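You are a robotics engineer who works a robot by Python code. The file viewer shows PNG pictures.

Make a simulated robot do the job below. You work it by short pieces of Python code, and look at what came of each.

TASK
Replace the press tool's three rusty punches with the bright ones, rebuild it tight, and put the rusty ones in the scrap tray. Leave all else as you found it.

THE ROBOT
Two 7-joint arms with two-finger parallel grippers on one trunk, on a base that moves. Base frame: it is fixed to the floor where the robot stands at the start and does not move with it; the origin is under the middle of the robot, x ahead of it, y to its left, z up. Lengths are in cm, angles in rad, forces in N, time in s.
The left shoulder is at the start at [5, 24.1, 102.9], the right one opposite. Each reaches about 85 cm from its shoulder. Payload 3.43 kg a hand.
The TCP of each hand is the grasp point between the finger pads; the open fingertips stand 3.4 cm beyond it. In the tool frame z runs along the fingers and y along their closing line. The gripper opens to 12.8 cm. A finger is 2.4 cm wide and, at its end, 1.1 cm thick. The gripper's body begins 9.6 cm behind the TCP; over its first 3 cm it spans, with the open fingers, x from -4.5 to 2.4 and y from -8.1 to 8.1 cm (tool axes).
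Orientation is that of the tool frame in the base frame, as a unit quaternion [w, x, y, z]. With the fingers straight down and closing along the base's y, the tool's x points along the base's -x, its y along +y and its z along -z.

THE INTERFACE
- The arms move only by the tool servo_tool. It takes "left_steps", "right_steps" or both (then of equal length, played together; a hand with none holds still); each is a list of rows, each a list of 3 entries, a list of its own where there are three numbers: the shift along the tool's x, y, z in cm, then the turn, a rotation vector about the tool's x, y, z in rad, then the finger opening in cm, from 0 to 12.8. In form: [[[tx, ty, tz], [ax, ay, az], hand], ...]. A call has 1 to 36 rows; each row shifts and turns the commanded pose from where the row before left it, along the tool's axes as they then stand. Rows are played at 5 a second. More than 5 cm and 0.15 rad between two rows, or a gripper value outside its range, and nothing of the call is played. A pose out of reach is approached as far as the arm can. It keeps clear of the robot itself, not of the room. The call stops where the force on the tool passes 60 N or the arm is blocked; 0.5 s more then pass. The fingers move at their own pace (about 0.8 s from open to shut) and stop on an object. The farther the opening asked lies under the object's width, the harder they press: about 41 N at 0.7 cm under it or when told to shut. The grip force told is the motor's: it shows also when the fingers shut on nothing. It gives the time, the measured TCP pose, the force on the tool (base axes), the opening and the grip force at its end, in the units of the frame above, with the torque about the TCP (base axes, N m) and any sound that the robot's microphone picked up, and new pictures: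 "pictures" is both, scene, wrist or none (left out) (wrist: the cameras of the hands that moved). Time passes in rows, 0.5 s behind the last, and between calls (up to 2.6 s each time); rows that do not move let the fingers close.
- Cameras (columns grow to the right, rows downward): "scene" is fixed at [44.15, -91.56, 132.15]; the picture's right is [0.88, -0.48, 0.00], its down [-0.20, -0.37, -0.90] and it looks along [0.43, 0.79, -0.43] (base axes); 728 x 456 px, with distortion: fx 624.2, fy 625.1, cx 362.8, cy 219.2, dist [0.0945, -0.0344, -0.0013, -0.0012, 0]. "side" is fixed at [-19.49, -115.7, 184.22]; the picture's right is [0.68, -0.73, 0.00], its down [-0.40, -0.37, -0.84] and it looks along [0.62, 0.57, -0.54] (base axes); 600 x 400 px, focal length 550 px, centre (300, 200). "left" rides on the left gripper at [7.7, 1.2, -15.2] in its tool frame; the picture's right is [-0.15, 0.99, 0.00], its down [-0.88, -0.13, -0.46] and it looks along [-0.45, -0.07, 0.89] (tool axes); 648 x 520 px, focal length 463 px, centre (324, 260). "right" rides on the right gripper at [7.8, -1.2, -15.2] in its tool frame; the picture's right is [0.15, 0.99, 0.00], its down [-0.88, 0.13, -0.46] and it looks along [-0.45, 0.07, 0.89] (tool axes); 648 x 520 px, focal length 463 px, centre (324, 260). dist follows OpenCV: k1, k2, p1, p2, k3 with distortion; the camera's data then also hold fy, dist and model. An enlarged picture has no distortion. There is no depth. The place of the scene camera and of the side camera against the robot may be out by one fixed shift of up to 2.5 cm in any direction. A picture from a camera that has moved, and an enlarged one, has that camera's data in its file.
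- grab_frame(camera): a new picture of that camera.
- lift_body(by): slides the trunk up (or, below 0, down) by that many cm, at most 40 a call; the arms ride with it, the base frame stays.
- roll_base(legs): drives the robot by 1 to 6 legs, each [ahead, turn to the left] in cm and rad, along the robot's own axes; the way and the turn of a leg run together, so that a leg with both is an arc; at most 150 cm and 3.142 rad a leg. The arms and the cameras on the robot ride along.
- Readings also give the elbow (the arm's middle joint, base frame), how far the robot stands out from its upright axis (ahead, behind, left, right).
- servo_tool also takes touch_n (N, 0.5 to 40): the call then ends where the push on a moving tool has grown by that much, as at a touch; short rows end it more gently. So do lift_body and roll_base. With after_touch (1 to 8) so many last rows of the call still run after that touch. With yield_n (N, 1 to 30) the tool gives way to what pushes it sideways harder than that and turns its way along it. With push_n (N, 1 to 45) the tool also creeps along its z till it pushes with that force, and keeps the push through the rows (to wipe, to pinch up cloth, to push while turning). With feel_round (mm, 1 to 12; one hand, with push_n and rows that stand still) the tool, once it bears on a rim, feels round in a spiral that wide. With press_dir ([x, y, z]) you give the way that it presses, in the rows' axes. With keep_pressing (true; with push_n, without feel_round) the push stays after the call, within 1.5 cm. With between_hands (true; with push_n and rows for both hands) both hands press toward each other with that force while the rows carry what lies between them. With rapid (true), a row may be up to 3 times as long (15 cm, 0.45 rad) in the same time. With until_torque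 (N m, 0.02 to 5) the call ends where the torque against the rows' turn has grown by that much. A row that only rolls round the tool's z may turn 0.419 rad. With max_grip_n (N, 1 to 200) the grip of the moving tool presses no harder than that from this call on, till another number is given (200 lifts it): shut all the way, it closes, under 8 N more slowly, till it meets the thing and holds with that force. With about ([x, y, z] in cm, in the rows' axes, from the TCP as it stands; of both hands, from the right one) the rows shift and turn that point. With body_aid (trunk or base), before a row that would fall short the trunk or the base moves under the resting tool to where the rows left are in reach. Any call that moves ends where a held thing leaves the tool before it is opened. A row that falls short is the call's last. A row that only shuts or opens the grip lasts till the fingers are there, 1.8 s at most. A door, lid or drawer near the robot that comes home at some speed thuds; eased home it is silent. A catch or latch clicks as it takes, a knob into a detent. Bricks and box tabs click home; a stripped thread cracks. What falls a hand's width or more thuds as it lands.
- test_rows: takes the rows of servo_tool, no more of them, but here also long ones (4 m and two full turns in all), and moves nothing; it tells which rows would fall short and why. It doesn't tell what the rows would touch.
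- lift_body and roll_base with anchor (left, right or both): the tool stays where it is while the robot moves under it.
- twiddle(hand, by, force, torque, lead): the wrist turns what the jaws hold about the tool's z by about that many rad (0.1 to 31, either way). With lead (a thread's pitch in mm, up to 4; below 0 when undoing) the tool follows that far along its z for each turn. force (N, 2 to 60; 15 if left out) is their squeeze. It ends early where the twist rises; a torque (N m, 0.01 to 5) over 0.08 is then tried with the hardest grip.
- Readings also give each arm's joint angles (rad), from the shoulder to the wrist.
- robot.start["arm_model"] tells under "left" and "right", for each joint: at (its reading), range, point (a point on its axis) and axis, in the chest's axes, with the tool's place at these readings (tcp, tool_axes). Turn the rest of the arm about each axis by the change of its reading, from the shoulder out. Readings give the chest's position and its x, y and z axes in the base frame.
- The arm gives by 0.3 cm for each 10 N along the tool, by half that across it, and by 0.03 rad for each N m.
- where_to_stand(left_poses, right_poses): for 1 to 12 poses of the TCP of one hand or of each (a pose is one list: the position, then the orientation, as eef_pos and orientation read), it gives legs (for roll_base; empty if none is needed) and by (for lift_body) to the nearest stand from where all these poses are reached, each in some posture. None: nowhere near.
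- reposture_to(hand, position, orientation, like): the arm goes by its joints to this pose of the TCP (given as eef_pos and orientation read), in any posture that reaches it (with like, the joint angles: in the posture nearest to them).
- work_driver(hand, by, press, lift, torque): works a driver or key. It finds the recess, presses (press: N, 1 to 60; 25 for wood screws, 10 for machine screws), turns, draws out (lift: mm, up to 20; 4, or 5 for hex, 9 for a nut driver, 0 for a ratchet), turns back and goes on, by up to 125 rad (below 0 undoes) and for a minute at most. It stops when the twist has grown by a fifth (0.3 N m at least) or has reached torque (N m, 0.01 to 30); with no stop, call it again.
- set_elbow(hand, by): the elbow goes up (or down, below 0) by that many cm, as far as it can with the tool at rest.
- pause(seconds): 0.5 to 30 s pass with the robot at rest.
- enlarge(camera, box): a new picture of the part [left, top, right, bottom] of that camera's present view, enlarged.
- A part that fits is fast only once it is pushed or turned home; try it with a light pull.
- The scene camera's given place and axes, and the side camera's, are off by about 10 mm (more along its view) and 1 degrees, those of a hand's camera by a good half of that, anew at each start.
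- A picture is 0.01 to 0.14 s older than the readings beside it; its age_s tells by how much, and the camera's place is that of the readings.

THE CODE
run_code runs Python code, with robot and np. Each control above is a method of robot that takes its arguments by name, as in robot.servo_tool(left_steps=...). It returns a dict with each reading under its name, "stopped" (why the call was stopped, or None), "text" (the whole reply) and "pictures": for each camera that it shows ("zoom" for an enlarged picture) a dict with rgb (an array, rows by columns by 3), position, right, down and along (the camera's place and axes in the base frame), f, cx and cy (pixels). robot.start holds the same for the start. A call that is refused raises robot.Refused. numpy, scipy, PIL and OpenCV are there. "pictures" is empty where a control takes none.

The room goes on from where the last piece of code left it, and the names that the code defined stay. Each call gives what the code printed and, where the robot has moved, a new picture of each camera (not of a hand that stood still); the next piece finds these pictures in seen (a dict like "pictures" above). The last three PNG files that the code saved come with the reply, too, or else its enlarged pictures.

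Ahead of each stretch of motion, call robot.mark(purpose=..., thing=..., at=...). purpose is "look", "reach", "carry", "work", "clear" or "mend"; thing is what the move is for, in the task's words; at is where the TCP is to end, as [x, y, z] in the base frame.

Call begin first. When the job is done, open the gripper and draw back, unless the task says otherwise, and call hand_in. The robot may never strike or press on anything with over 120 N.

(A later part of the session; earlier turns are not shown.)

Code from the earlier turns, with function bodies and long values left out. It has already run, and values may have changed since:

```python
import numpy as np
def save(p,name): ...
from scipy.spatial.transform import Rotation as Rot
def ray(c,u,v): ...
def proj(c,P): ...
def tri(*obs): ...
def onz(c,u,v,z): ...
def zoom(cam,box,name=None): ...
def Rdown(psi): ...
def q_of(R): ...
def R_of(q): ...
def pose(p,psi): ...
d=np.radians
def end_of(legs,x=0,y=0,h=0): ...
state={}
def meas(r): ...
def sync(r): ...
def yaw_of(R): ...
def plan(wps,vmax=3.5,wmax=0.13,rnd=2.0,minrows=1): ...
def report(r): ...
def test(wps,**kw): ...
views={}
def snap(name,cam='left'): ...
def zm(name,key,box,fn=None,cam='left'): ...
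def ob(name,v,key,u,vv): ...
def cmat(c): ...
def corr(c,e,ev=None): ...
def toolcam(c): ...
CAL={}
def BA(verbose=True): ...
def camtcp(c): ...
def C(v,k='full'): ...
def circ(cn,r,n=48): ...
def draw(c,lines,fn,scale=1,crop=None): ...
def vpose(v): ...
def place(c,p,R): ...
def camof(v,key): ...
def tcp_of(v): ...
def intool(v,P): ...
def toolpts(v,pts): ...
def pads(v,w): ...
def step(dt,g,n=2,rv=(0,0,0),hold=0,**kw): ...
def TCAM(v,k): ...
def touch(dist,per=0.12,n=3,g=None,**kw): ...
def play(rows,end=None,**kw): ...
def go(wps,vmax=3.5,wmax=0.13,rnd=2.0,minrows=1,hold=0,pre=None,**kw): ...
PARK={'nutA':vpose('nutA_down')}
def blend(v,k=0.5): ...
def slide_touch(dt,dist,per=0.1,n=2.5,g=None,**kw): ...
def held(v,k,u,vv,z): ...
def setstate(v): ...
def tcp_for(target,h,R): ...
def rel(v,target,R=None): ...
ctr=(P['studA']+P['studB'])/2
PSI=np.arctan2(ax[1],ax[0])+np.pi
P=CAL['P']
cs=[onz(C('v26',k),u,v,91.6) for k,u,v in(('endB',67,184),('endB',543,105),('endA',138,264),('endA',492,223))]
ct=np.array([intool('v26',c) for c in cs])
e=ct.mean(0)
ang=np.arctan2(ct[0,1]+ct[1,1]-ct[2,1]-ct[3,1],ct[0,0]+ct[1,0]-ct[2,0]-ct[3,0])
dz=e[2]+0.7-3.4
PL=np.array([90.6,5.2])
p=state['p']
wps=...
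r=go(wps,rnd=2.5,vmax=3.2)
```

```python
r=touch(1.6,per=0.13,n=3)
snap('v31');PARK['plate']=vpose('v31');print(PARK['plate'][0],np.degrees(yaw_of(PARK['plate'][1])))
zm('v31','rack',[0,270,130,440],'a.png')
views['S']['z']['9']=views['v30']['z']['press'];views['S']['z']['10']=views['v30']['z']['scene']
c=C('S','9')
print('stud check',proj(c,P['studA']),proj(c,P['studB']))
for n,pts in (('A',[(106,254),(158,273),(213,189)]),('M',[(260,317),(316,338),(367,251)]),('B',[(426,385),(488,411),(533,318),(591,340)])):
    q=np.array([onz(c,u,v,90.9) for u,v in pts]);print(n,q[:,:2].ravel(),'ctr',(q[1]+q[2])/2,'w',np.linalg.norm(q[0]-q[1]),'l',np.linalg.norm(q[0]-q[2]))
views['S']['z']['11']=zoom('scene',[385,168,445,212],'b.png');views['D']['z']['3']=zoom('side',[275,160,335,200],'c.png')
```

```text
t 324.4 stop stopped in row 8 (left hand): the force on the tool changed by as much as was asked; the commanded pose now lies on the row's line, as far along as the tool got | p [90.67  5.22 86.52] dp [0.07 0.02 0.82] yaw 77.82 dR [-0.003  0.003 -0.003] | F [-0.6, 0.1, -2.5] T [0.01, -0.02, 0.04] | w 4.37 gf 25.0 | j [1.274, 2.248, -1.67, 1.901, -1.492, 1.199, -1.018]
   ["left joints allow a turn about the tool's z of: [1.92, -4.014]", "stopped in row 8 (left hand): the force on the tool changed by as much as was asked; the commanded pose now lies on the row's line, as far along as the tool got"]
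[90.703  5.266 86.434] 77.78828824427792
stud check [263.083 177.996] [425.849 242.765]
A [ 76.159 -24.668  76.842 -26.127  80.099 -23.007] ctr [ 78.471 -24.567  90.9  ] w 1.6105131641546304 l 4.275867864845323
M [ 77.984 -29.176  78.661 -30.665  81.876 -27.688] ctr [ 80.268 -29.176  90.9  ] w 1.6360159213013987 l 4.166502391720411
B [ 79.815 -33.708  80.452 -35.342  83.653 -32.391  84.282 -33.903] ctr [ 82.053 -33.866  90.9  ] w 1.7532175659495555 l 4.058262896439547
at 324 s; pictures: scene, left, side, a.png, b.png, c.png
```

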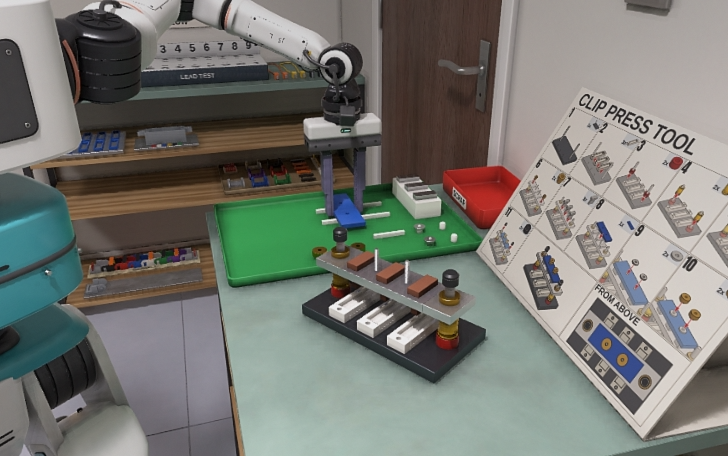

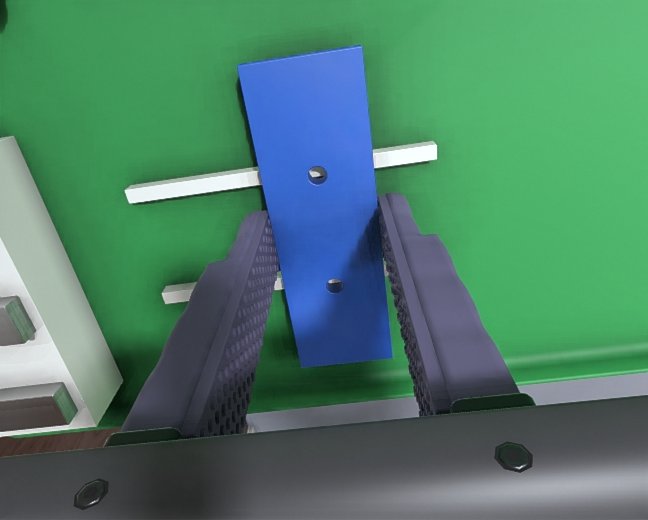

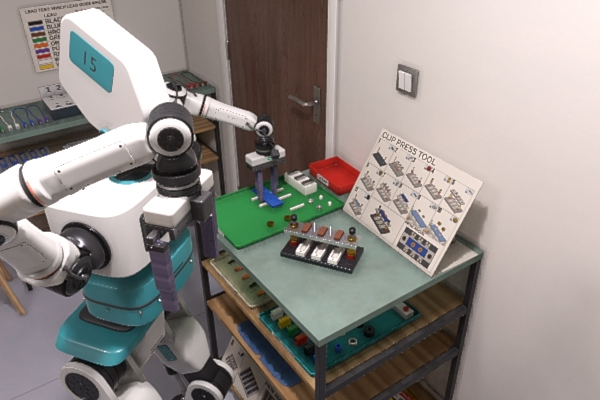

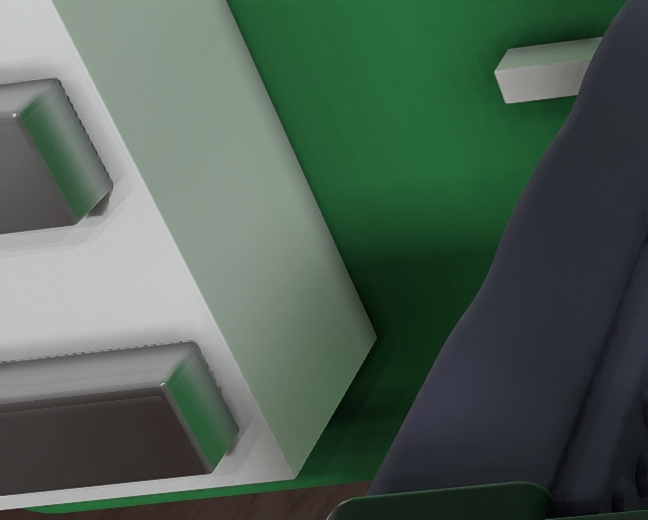

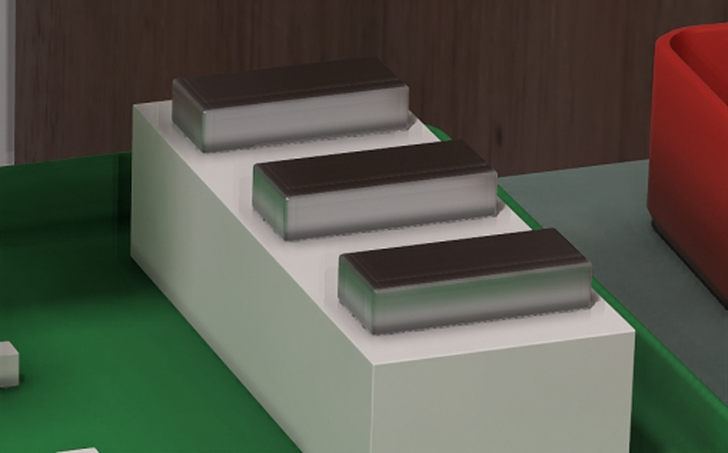

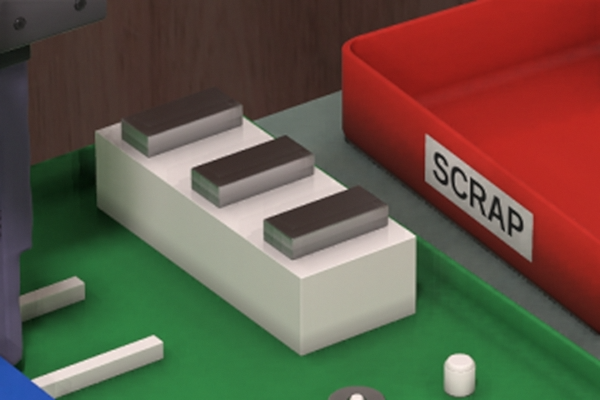

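```python
blend('v31')
robot.mark(purpose='clear',thing='blue clamp plate',at=[90.65,5.25,88.5])
p=state['p'];r=go([([p[0],p[1],88.3],None,5.4)],pre=5.4,vmax=1.5)
snap('pl_rel');zm('pl_rel','all',[200,30,460,390]);zm('pl_rel','rack',[0,100,200,440],'a.png')
U=np.array([np.cos(PSI-np.pi),np.sin(PSI-np.pi),0]);CT=np.array([ctr[0],ctr[1],90.9])
SL={'A':CT-4.97*U,'M':CT.copy(),'B':CT+4.97*U}
t=SL['A']
robot.mark(purpose='reach',thing='rusty punch',at=[t[0],t[1],93.5])
r=go([([p[0]-1,p[1]-3,96.5],None,5.4),([t[0]+0.5,t[1]+1,100.8],Rdown(PSI),5.4),([t[0],t[1],97.5],None,5.4),([t[0],t[1],95.0],None,5.4)],rnd=3,hold=1)
snap('v32');zm('v32','A',[235,150,425,302],'b.png');zm('v32','M',[215,20,405,172],'c.png')
```

```text
t 325.7 stop None | p [90.62  5.36 88.39] dp [-0.031  0.127  0.09 ] yaw 77.82 dR [-0.001  0.002 -0.001] | F [-0.1, 0.6, 0.5] T [-0.01, -0.02, 0.01] | w 5.38 gf 0.2 | j [1.262, 2.271, -1.611, 1.913, -1.468, 1.244, -1.025]
   ["left joints allow a turn about the tool's z of: [1.92, -4.014]"]
t 328.8 stop None | p [ 78.21 -24.46  94.87] dp [-0.357 -0.037 -0.13 ] yaw 110.46 dR [ 0.003 -0.002 -0.003] | F [0.2, 0.6, -0.2] T [-0.01, -0.02, 0.0] | w 5.38 gf 0.1 | j [0.998, 1.433, -0.869, 2.133, -1.566, 1.726, 0.6]
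   ["left joints allow a turn about the tool's z of: [3.491, -2.269]"]
at 329 s; pictures: scene, left, side, a.png, b.png, c.png
```

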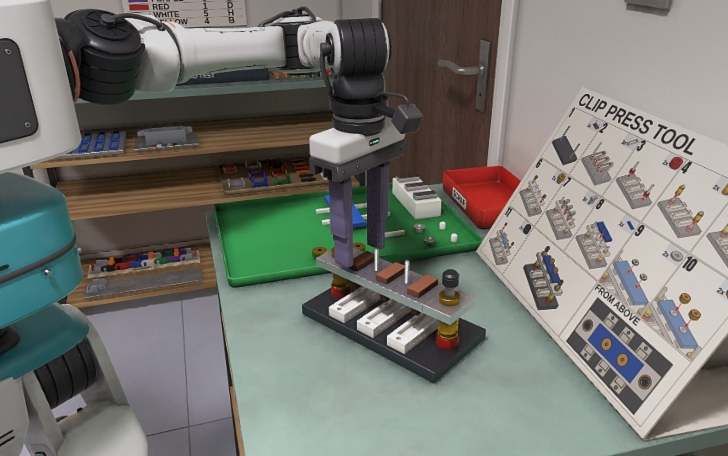

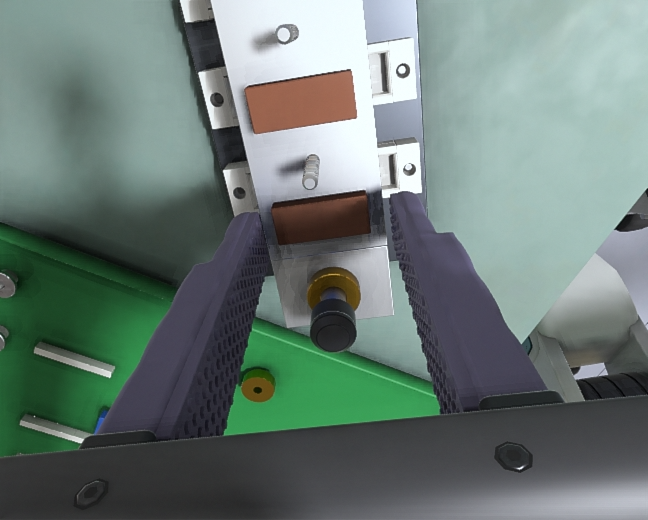

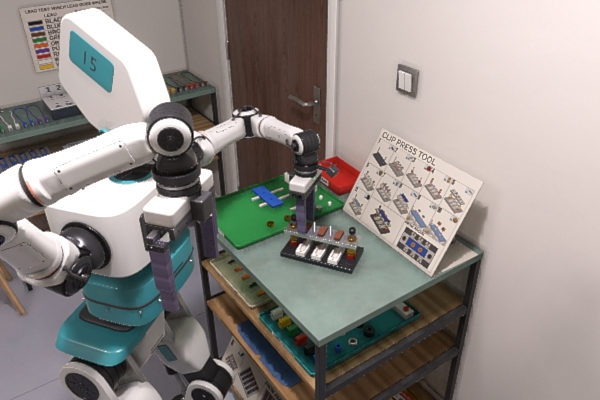

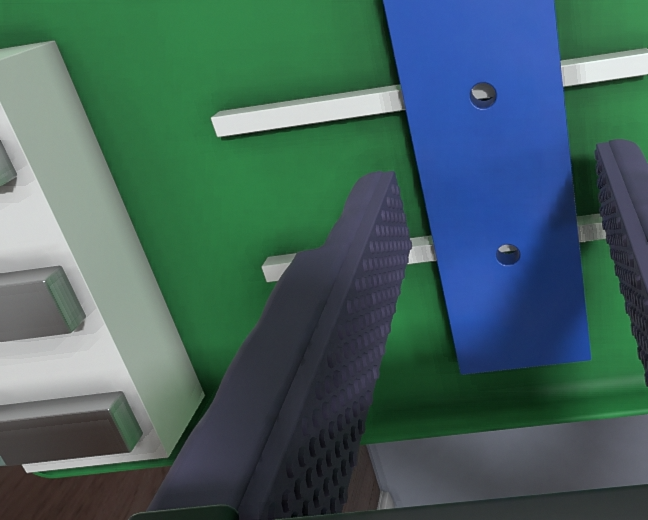

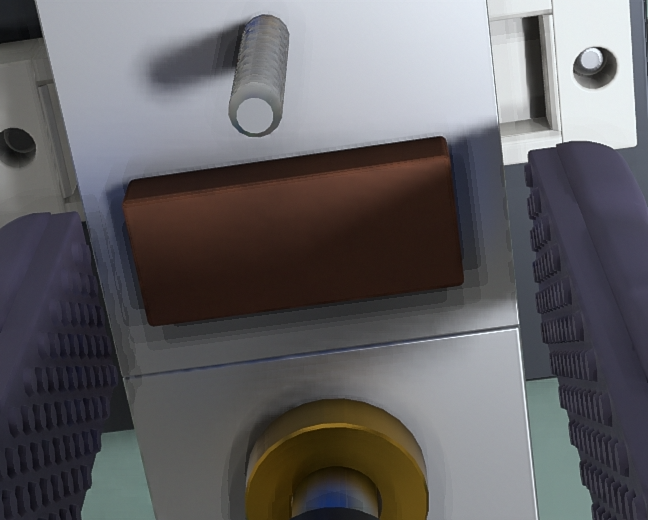

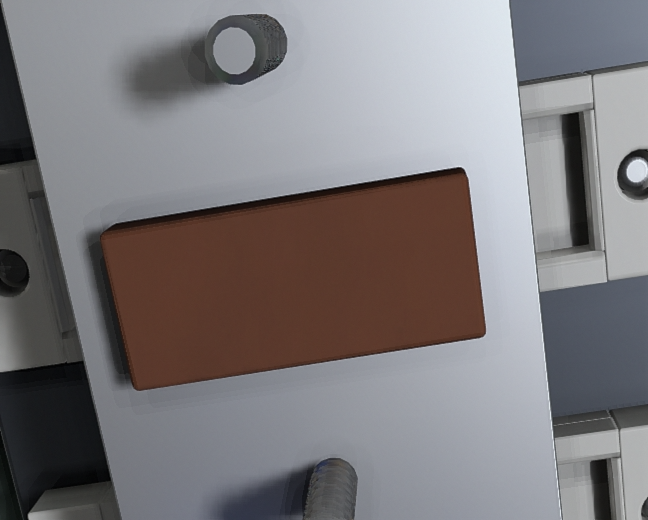

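```python
ob('studA','v32','A',254.5,116);ob('studB','v32','M',234,50)
BA(False);P=CAL['P']
def rect(v,k,pts,z):
    q=np.array([onz(C(v,k),a,b,z) for a,b in pts]);t=np.array([intool(v,a) for a in q])
    # corners: near-left, near-right, far-right, far-left (picture order, top = camera side)
    L=(t[1]+t[2]-t[0]-t[3])/2;W=(t[0]+t[1]-t[2]-t[3])/2
    print('world',q.mean(0),'tool',t.mean(0),'L %.3f W %.3f'%(np.linalg.norm(L),np.linalg.norm(W)),'ang %.4f %.4f'%(np.arctan2(-L[0],L[1]),np.arctan2(W[1],W[0])))
    return q.mean(0),t.mean(0),np.arctan2(-L[0],L[1])
wA_,e,ang=rect('v32','A',[(123,203),(447,155),(464,286),(149,326)],90.9)
rect('v32','M',[(101,232),(467,171),(486,336),(135,391)],90.9)
print(SL,tcp_of('v32')[0])
dz=e[2]+0.82-3.4
r=step([e[0],e[1],dz],4.9,n=3,rv=(0,0,ang),hold=1)
snap('v33');zm('v33','A',[235,150,425,302],'c.png')
```

```text
world [ 78.558 -24.473  90.9  ] tool [ 0.171 -0.235  3.901] L 4.115 W 1.760 ang -0.0072 -0.0079
world [ 80.31  -29.114  90.9  ] tool [ 5.131 -0.254  3.892] L 4.121 W 1.773 ang -0.0085 -0.0020
{'A': array([ 78.567, -24.423,  90.9  ]), 'M': array([ 80.318, -29.075,  90.9  ]), 'B': array([ 82.069, -33.726,  90.9  ])} [ 78.264 -24.408  94.801]
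t 329.8 stop None | p [ 78.67 -24.4   93.68] dp [-0.177  0.099  0.001] yaw 111.03 dR [ 0.001 -0.003 -0.   ] | F [0.8, -0.4, 1.2] T [-0.01, -0.01, 0.01] | w 4.87 gf 0.1 | j [0.974, 1.436, -0.887, 2.121, -1.59, 1.691, 0.59]
   ["left joints allow a turn about the tool's z of: [3.491, -2.269]"]
at 330 s; pictures: scene, left, side, c.png
```

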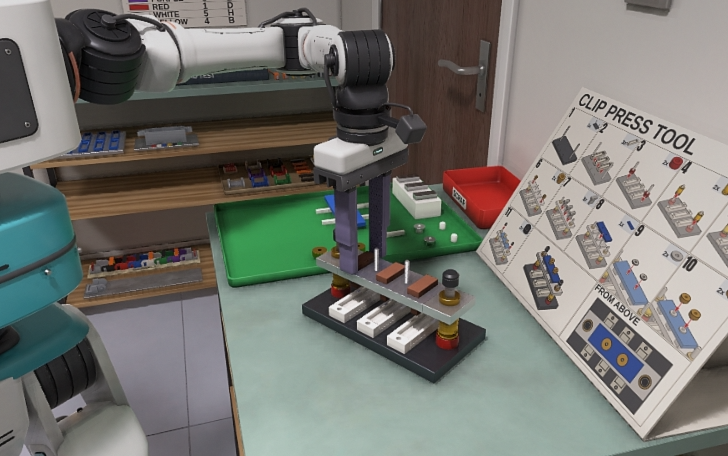

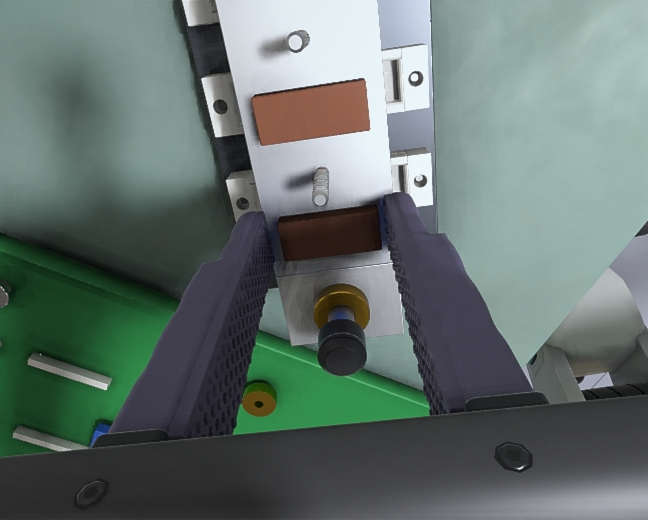

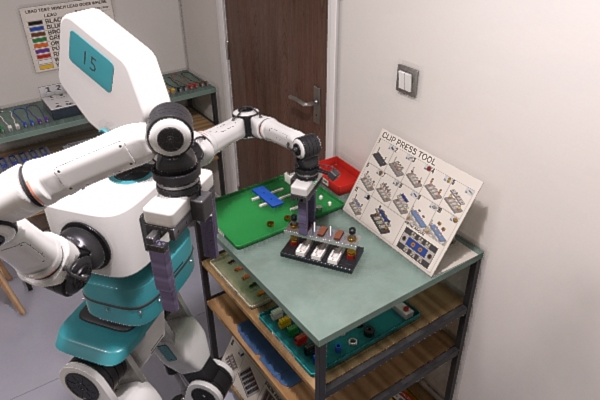

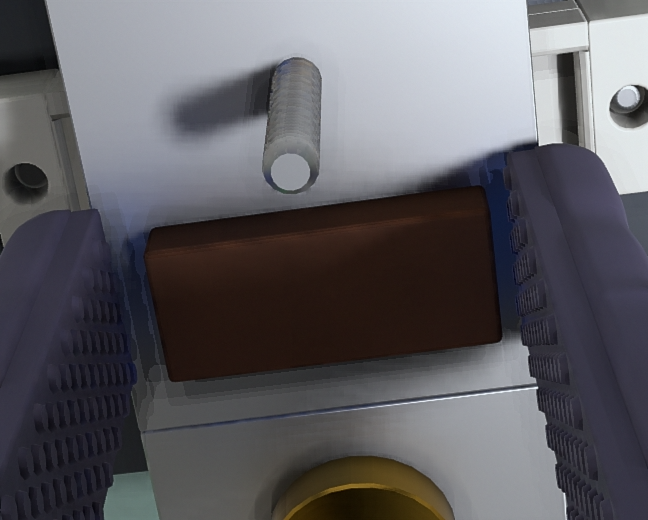

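```python
ob('studA','v33','A',290.5,171.5);BA(False)
_,e,ang=rect('v33','A',[(145,255),(488,205),(502,342),(170,382)],90.9)
rows=[[[0,e[1]*0.5,0],[0,0,0],4.9],[[0,0,0],[0,0,0],0],[[0,0,0],[0,0,0],0]]
r=play(rows,(state['p']+state['R'].apply([0,e[1]*0.5,0]),state['R'],0),max_grip_n=25)
snap('v34');zm('v34','A',[235,150,425,302],'c.png')
robot.mark(purpose='carry',thing='rusty punch',at=[111,-2,89])
p=state['p'];r=go([([p[0],p[1],p[2]+4.5],None,0)],vmax=0.5,touch_n=15)
snap('v35');zm('v35','A',[235,150,425,302],'a.png');zm('v35','scene',[315,205,436,290],'b.png',cam='scene')
```

```text
world [ 78.564 -24.47   90.9  ] tool [-0.076  0.122  2.672] L 4.122 W 1.762 ang -0.0052 0.0050
t 330.9 stop None | p [ 78.6 -24.5  93.6] dp [-0.19   0.021 -0.079] yaw 110.94 dR [ 0.002 -0.004 -0.002] | F [-0.5, -0.1, 0.3] T [0.0, -0.02, -0.02] | w 4.13 gf 23.8 | j [0.974, 1.433, -0.885, 2.121, -1.592, 1.695, 0.593]
   ["left joints allow a turn about the tool's z of: [3.491, -2.269]"]
t 333.5 stop None | p [ 78.69 -24.52  98.19] dp [-0.1    0.001  0.011] yaw 110.94 dR [ 0.002 -0.004 -0.002] | F [0.3, -0.4, -1.4] T [0.01, -0.02, 0.03] | w 4.13 gf 24.0 | j [1.066, 1.405, -0.813, 2.098, -1.513, 1.838, 0.604]
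   ["left joints allow a turn about the tool's z of: [3.491, -2.269]"]
at 333 s; pictures: scene, left, side, c.png, a.png, b.png
```

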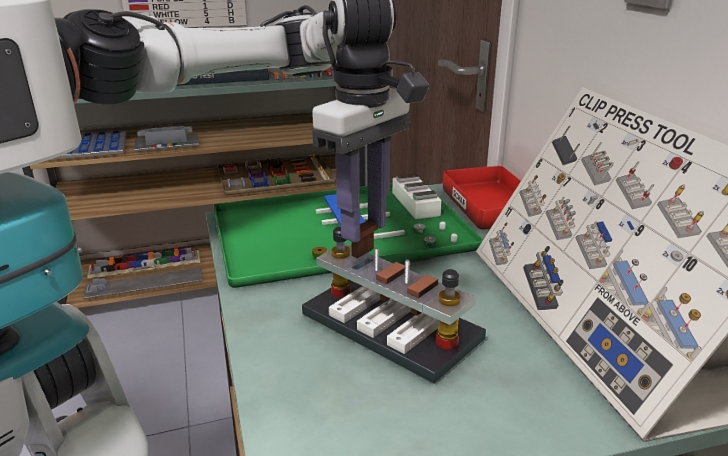

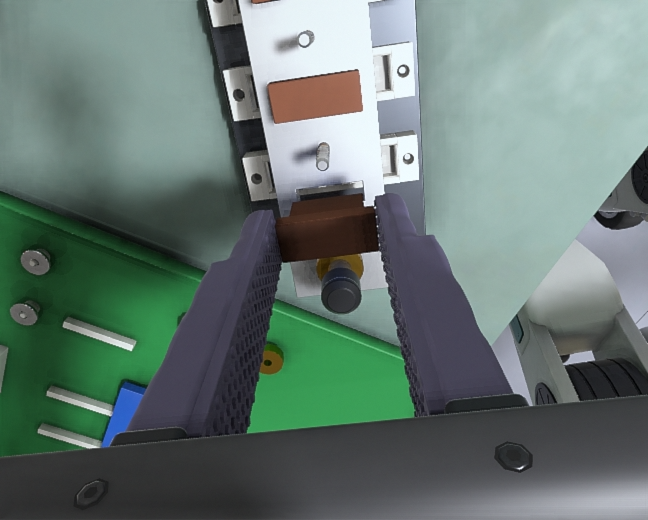

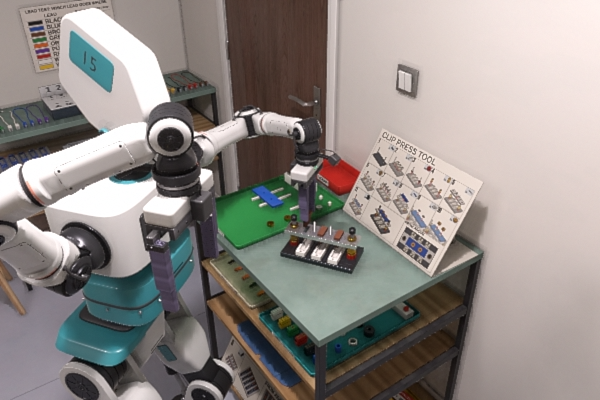

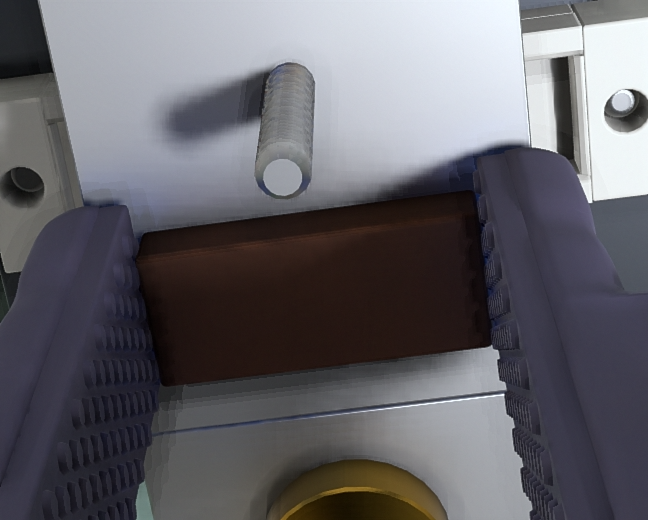

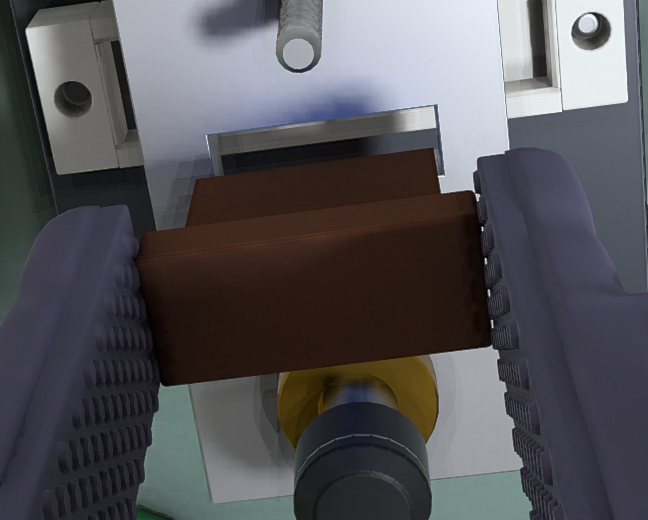

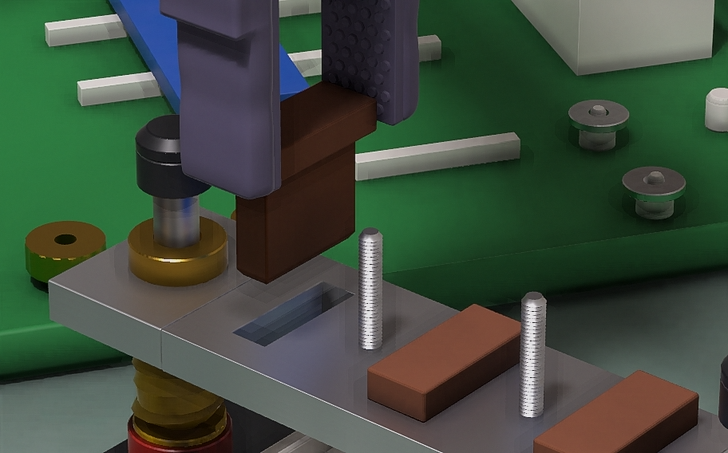

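```python
ob('studA','v35','A',298,53.5);BA(False);P=CAL['P']
views['S']['z']['12']=views['v35']['z']['scene'];cS=C('S','12');cH=C('v35','A')
for n,a,b in(('shank nearcorner -x',(434,149),(268,283)),('shank nearcorner +x',(195,179),(355,232)),('slot -x',(437,104),(263,346)),('slot +x',(206,135),(354,294))):
    q,er=tri((cH,*a),(cS,*b));print(n,q,er,intool('v35',q))
q=np.array([onz(cS,u,v,89.92) for u,v in((233,334),(263,346),(354,294),(322,283))]);print(q.mean(0),[np.linalg.norm(q[i]-q[(i+1)%4]) for i in range(4)])
q=np.array([onz(cH,u,v,89.92) for u,v in((437,104),(206,135))]);print(q,np.linalg.norm(q[0]-q[1]),(q.mean(0)-wA_)@U)
Nn=np.array([np.cos(d(-12.1)),np.sin(d(-12.1)),0]);Tt=np.array([-Nn[1],Nn[0],0])
def nt(p): return np.array([p@Nn,p@Tt,p[2]])
def fromnt(n,t,z): return n*Nn+t*Tt+[0,0,z]
cS2,cD2=C('S','2'),C('D','2')
for a,b in(((508,33),(322,83)),((715,228),(468,198))):
    q,er=tri((cS2,*a),(cD2,*b));print('scrap',q,er,nt(q))
print('far',nt(onz(cD2,455,46,85.8)),nt(onz(cD2,590,128,85.8)),nt(onz(C('S'),499,167,85.8)))
c=C('v18','scrap');print('rim',[nt(onz(c,u,v,85.8)) for u,v in((146,78),(10,440),(45,0))],'foot',nt(onz(c,193,78,82.2)))
print('board',nt(onz(C('v24'),235,40,82.3)),nt(tri((C('S'),583,88),(C('D'),384,128))[0]),'wall',nt(onz(C('D'),485,250,82)))
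print(nt(np.array(state['last']['chest position'])+np.array([5*0.418+24.1*0.9085,-5*0.9085+24.1*0.418,0])))
```

```text
shank nearcorner -x [ 77.25  -25.463  91.705] [0.036 0.036] [0.337 1.695 6.407]
shank nearcorner +x [ 80.413 -24.268  91.724] [0.006 0.006] [ 0.349 -1.687  6.402]
slot -x [ 77.096 -25.567  89.991] [0.023 0.023] [0.379 1.883 8.12 ]
slot +x [ 80.381 -24.319  89.957] [0.016 0.016] [ 0.386 -1.631  8.169]
[ 78.569 -24.394  89.92 ] [np.float64(0.966439424064423), np.float64(3.4727728512914746), np.float64(1.0019458252158429), np.float64(3.4217712624964918)]
[[ 77.105 -25.562  89.92 ]
 [ 80.394 -24.317  89.92 ]] 3.5169692021476986 0.5037538659113512
scrap [114.651   7.503  85.605] [0.1 0.1] [110.531  31.37   85.605]
scrap [111.19   -9.832  84.41 ] [0.257 0.257] [110.78   13.694  84.41 ]
far [122.146  30.063  85.8  ] [122.201  14.264  85.8  ] [121.895  29.613  85.8  ]
rim [array([109.235,  11.987,  85.8  ]), array([110.092,  26.91 ,  85.8  ]), array([112.259,  11.41 ,  85.8  ])] foot [109.142  12.18   82.2  ]
board [104.656   3.814  82.3  ] [119.743   2.904 108.362] wall [125.826 -38.37   82.   ]
[ 52.825   8.319 115.83 ]
at 333 s; pictures: none, as the robot has not moved
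```

```python
Rs=Rot.from_rotvec(Tt*d(-15))*Rdown(d(78))
def scrap_wps(t):
    p=state['p'];tg=fromnt(114.4,t,90.6)
    return [([p[0],p[1],102.3],None,0),(fromnt(111.5,t-3,99),Rot.from_rotvec(Tt*d(-13))*Rdown(d(80)),0),(tg+[0,0,3],Rs,0),(tg,None,0)]
wps=scrap_wps(26.3);test(wps,rnd=2.5);print(wps[-1][0])
robot.mark(purpose='carry',thing='rusty punch',at=fromnt(114.4,26.3,89).tolist())
rows,end=plan(wps,rnd=2.5)
tr=robot.test_rows(left_steps=rows)
if 'every row' in tr['text']:
    r=play(rows,end)
    snap('v36');zm('v36','scene',[410,150,530,235],'a.png',cam='scene');zm('v36','side',[280,120,385,200],'b.png',cam='side')
```

```text
18 every row is in reach
[117.371   1.735  90.6  ]
t 337.6 stop None | p [117.45   1.95  90.67] dp [0.079 0.215 0.07 ] yaw 78.14 dR [0.002 0.002 0.003] | F [-0.7, 0.3, -1.7] T [-0.01, 0.02, 0.0] | w 4.13 gf 23.2 | j [0.942, 1.602, -1.114, 0.73, -1.449, 1.211, -1.508]
   ["left joints allow a turn about the tool's z of: [1.396, -4.363]"]
at 338 s; pictures: scene, left, side, a.png, b.png
```

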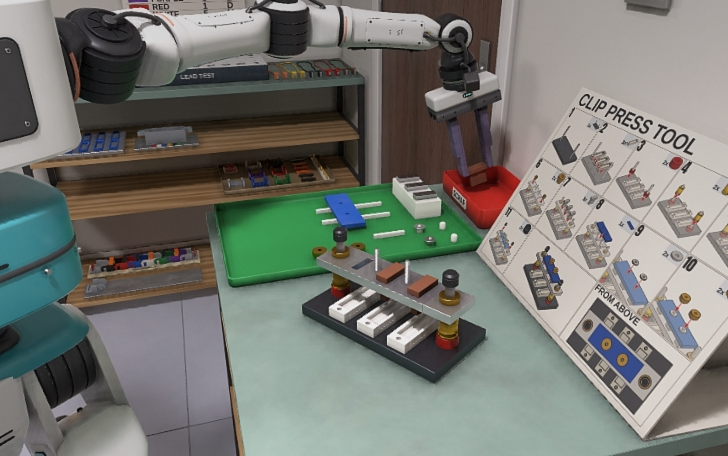

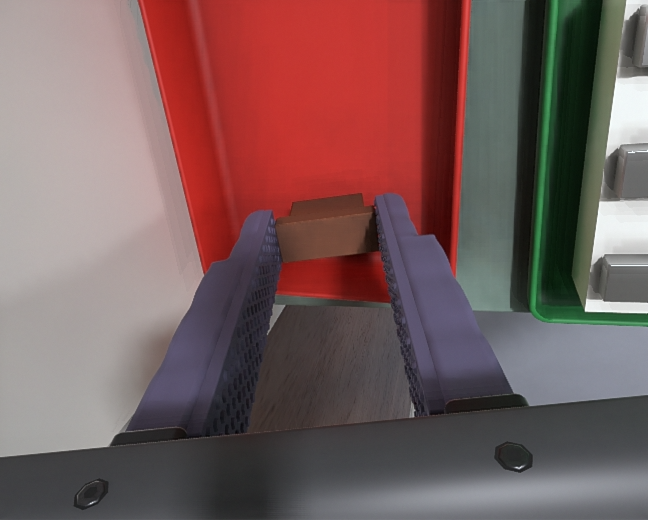

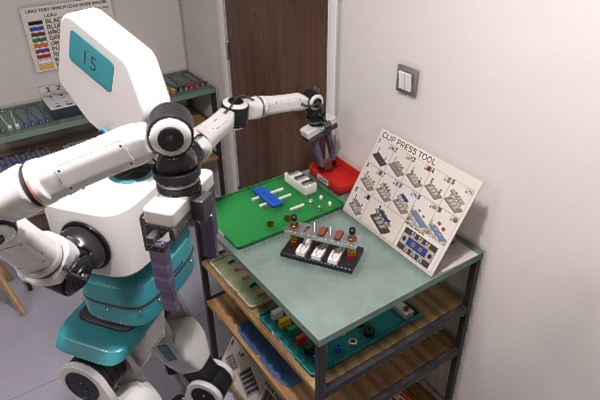

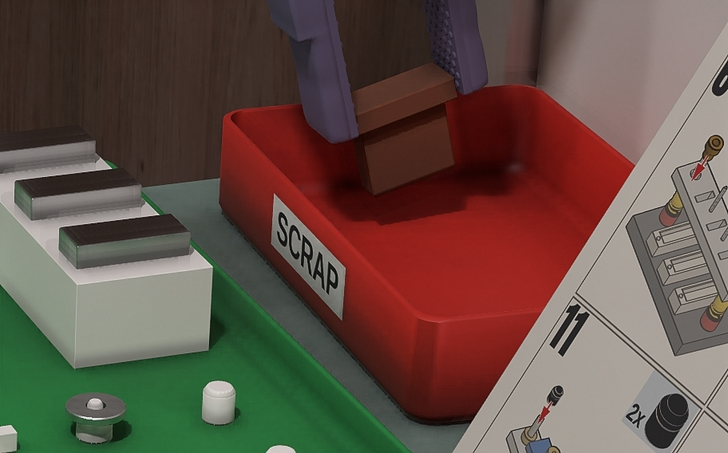

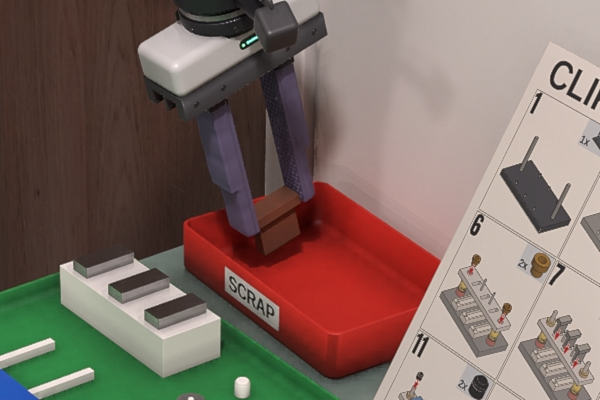

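```python
zm('v36','rack',[520,0,648,330],'c.png')
r=touch(2.4,per=0.2,n=3)
print(nt(meas(r)[0]))
if r['stopped']:
    robot.mark(purpose='clear',thing='rusty punch',at=(state['p']+[0,0,3]).tolist())
    p=state['p'];r=go([(p-state['R'].apply([0,0,3.0]),None,6.0)],pre=6.0,vmax=1.5)
snap('v37');zm('v37','scene',[410,150,530,235],'a.png',cam='scene');zm('v37','rack',[480,0,648,330],'b.png')
```

```text
t 340.0 stop stopped in row 9 (left hand): the force on the tool changed by as much as was asked; the commanded pose now lies on the row's line, as far along as the tool got | p [117.73   1.63  89.15] dp [-0.249  0.025  0.868] yaw 78.13 dR [0.001 0.001 0.002] | F [0.5, -0.4, -0.1] T [-0.04, 0.02, -0.03] | w 4.13 gf 24.4 | j [0.927, 1.566, -1.124, 0.681, -1.429, 1.183, -1.529]
   ["left joints allow a turn about the tool's z of: [1.396, -4.538]", "stopped in row 9 (left hand): the force on the tool changed by as much as was asked; the commanded pose now lies on the row's line, as far along as the tool got"]
[114.773  26.272  89.15 ]
t 341.4 stop None | p [116.98   1.82  92.11] dp [-0.012  0.003  0.061] yaw 77.73 dR [ 0.001 -0.002 -0.005] | F [0.2, -0.3, -0.3] T [0.01, 0.01, 0.01] | w 6.03 gf 0.1 | j [0.948, 1.632, -1.086, 0.775, -1.47, 1.237, -1.492]
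   ["left joints allow a turn about the tool's z of: [1.396, -4.363]"]
at 341 s; pictures: scene, left, side, c.png, a.png, b.png
```

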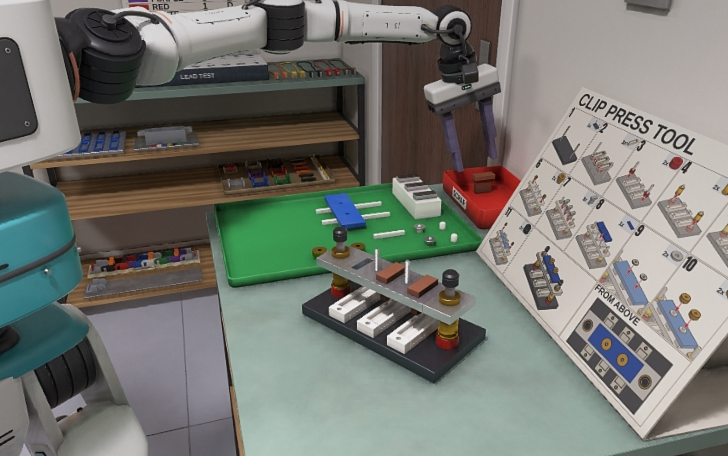

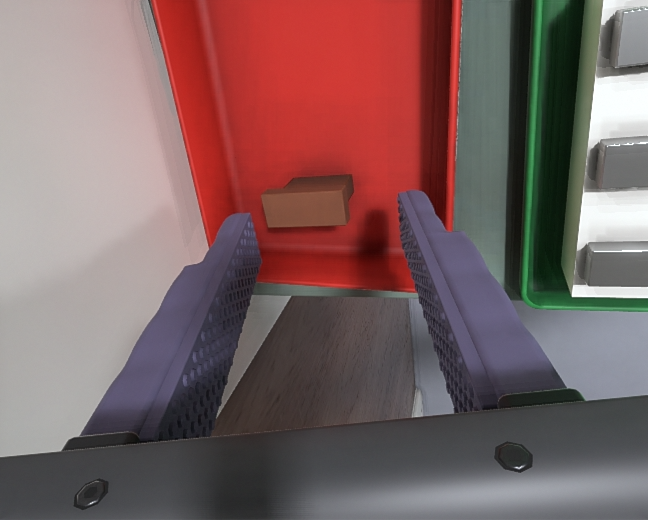

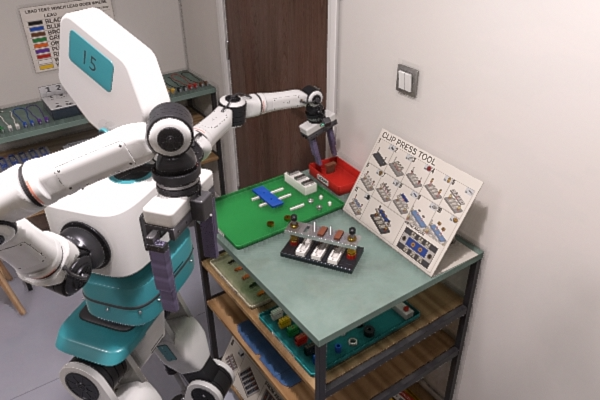

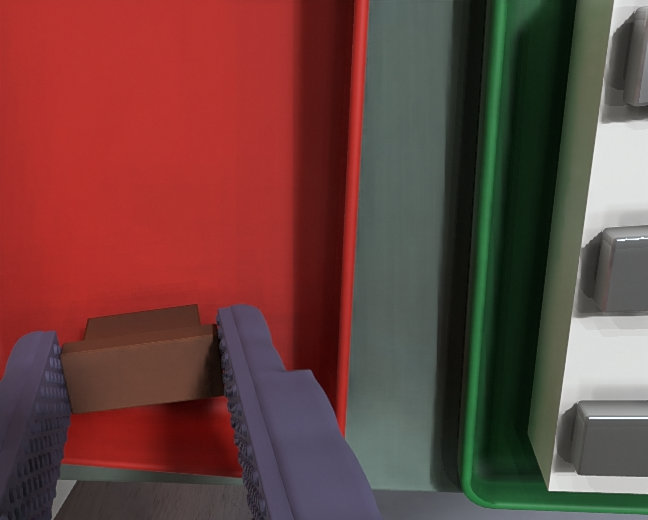

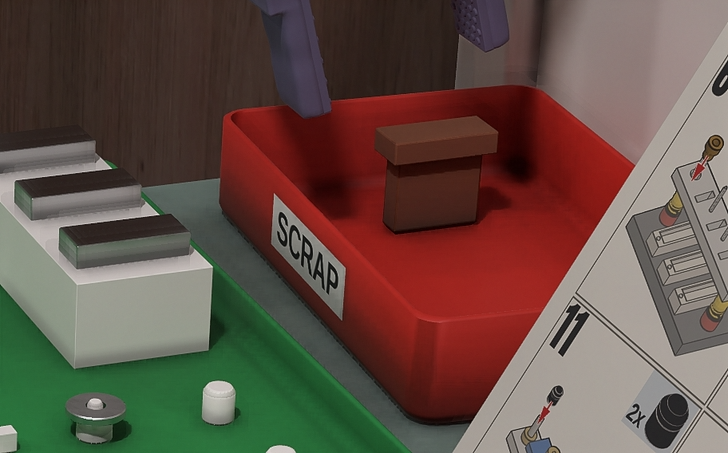

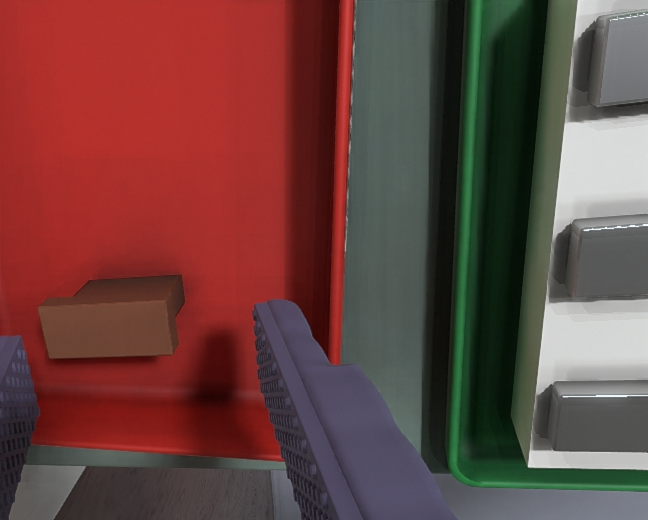

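```python
c=C('S','11')
for pts in ([(372,291),(592,261),(554,227),(339,255)],[(287,196),(498,170),(462,140),(253,164)],[(204,111),(409,86),(376,57),(172,79)]):
    q=np.array([nt(onz(c,u,v,86.4)) for u,v in pts]);print(q.mean(0),q[:,:2].ravel())
print([nt(onz(C('v37','rack'),u,v,86.4)) for u,v in((607,20),(600,107),(581,226),(576,298),(560,395),(556,451))])
print([nt(onz(C('v31','rack'),u,v,86.4)) for u,v in((15,114),(76,224),(162,385),(209,474))])
print(nt(tri((C('v31','rack'),162,385),(c,204,111))[0]),nt(tri((C('v37','rack'),560,395),(c,409,86))[0]))
```

```text
[101.997  20.284  86.4  ] [ 99.903  19.408 104.114  19.497 104.058  21.141  99.913  21.092]
[101.99   24.737  86.4  ] [ 99.967  23.936 104.096  23.945 104.001  25.506  99.895  25.562]
[101.946  29.148  86.4  ] [ 99.904  28.301 104.039  28.337 103.977  29.932  99.865  30.022]
[array([104.193,  19.759,  86.4  ]), array([104.116,  21.501,  86.4  ]), array([104.199,  24.165,  86.4  ]), array([104.111,  25.988,  86.4  ]), array([104.198,  28.719,  86.4  ]), array([104.125,  30.47 ,  86.4  ])]
[array([100.016,  24.192,  86.4  ]), array([100.   ,  25.906,  86.4  ]), array([100.02 ,  28.692,  86.4  ]), array([100.039,  30.398,  86.4  ])]
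[100.123  28.813  86.216] [104.186  28.782  86.231]
at 341 s; pictures: none, as the robot has not moved
```

```python
RK={1:fromnt(102.08,20.6,86.35),2:fromnt(102.08,25.07,86.35),3:fromnt(102.08,29.55,86.35)}
PR=d(77.9)
def to_rack(i):
    t=RK[i];robot.mark(purpose='reach',thing='bright punch',at=[t[0],t[1],88.95])
    return go([(t+Nn*2+[0,0,8.2],Rdown(PR),5.4),(t+[0,0,6.2],None,5.4),(t+[0,0,4.0],None,5.4)],rnd=2.5,hold=1)
r=to_rack(3)
snap('v38');zm('v38','A',[235,150,425,302],'a.png');zm('v38','M',[215,20,405,172],'b.png')
```

```text
t 343.2 stop None | p [106.1    7.48  90.49] dp [ 0.094 -0.016  0.14 ] yaw 77.82 dR [-0.004  0.002 -0.001] | F [0.5, -0.4, -0.1] T [0.04, 0.02, -0.04] | w 5.43 gf 0.0 | j [0.922, 1.904, -1.354, 1.126, -1.201, 1.304, -1.452]
   ["left joints allow a turn about the tool's z of: [1.571, -4.538]"]
at 343 s; pictures: scene, left, side, a.png, b.png
```

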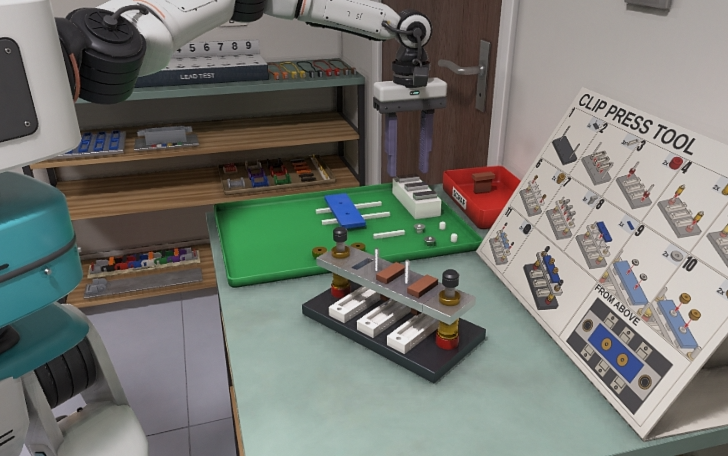

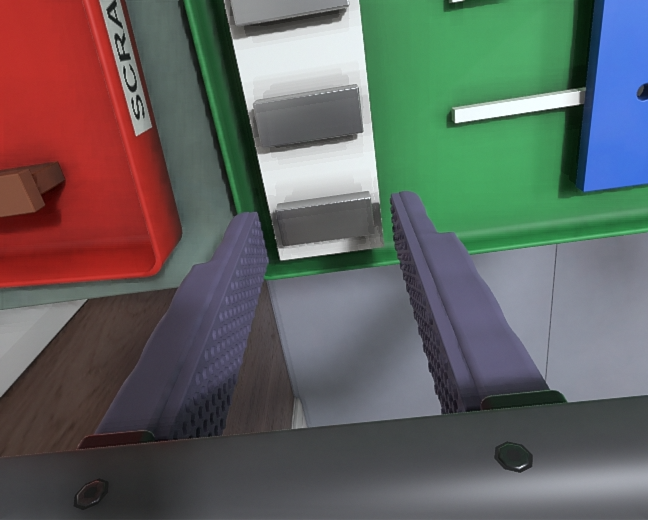

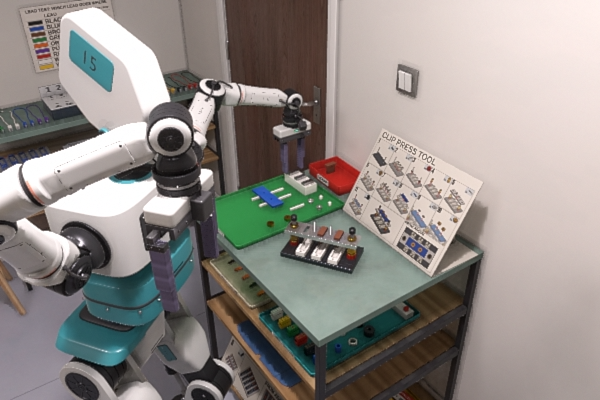

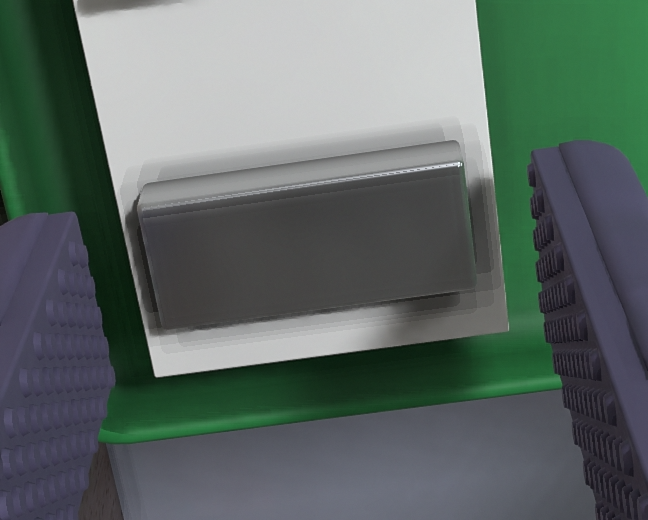

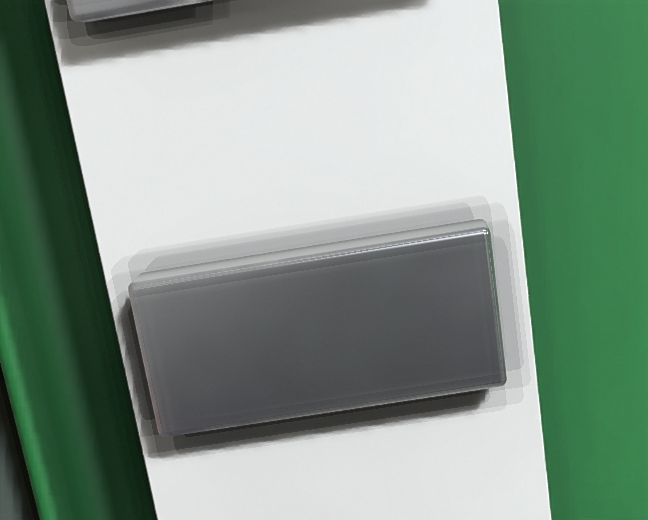

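```python
def head_in_tool(v,k,pts,L0=4.12):
    c=TCAM(v,k);z=3.0
    for _ in range(5):
        t=np.array([onz(c,a,b,z) for a,b in pts]);L=(t[1]+t[2]-t[0]-t[3])/2
        z=c['position'][2]+(z-c['position'][2])*L0/np.linalg.norm(L)
    W=(t[0]+t[1]-t[2]-t[3])/2;p,R=tcp_of(v)
    print('head in tool',t.mean(0),'W %.3f'%np.linalg.norm(W),'ang %.4f'%np.arctan2(-L[0],L[1]),'world',p+R.apply(t.mean(0)),nt(p+R.apply(t.mean(0))))
    return t.mean(0),np.arctan2(-L[0],L[1])
e,ang=head_in_tool('v38','A',[(137,209),(463,161),(476,291),(162,330)])
head_in_tool('v38','M',[(128,286),(490,228),(507,385),(160,438)])
_,e2,ang2=rect('v38','A',[(137,209),(463,161),(476,291),(162,330)],86.35)
e=(e+e2)/2
r=step([e[0],e[1],e[2]-2.6],4.9,n=3,rv=(0,0,ang),hold=1)
snap('v39');zm('v39','A',[235,150,425,302],'c.png')
```

```text
head in tool [ 0.086 -0.07   3.877] W 1.739 ang -0.0036 world [106.087   7.357  86.565] [102.188  29.432  86.565]
head in tool [ 4.543 -0.072  3.859] W 1.737 ang -0.0056 world [105.146   3.001  86.6  ] [102.181  24.975  86.6  ]
world [106.119   7.439  86.35 ] tool [-0.002 -0.085  4.091] L 4.167 W 1.756 ang -0.0031 0.0042
t 344.3 stop None | p [106.     7.45  89.02] dp [-0.074  0.012  0.054] yaw 77.82 dR [-0.004  0.002 -0.005] | F [-0.6, -0.4, 0.7] T [-0.01, 0.0, -0.02] | w 4.94 gf 0.0 | j [0.92, 1.887, -1.393, 1.117, -1.185, 1.267, -1.456]
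   ["left joints allow a turn about the tool's z of: [1.571, -4.538]"]
at 344 s; pictures: scene, left, side, c.png
```

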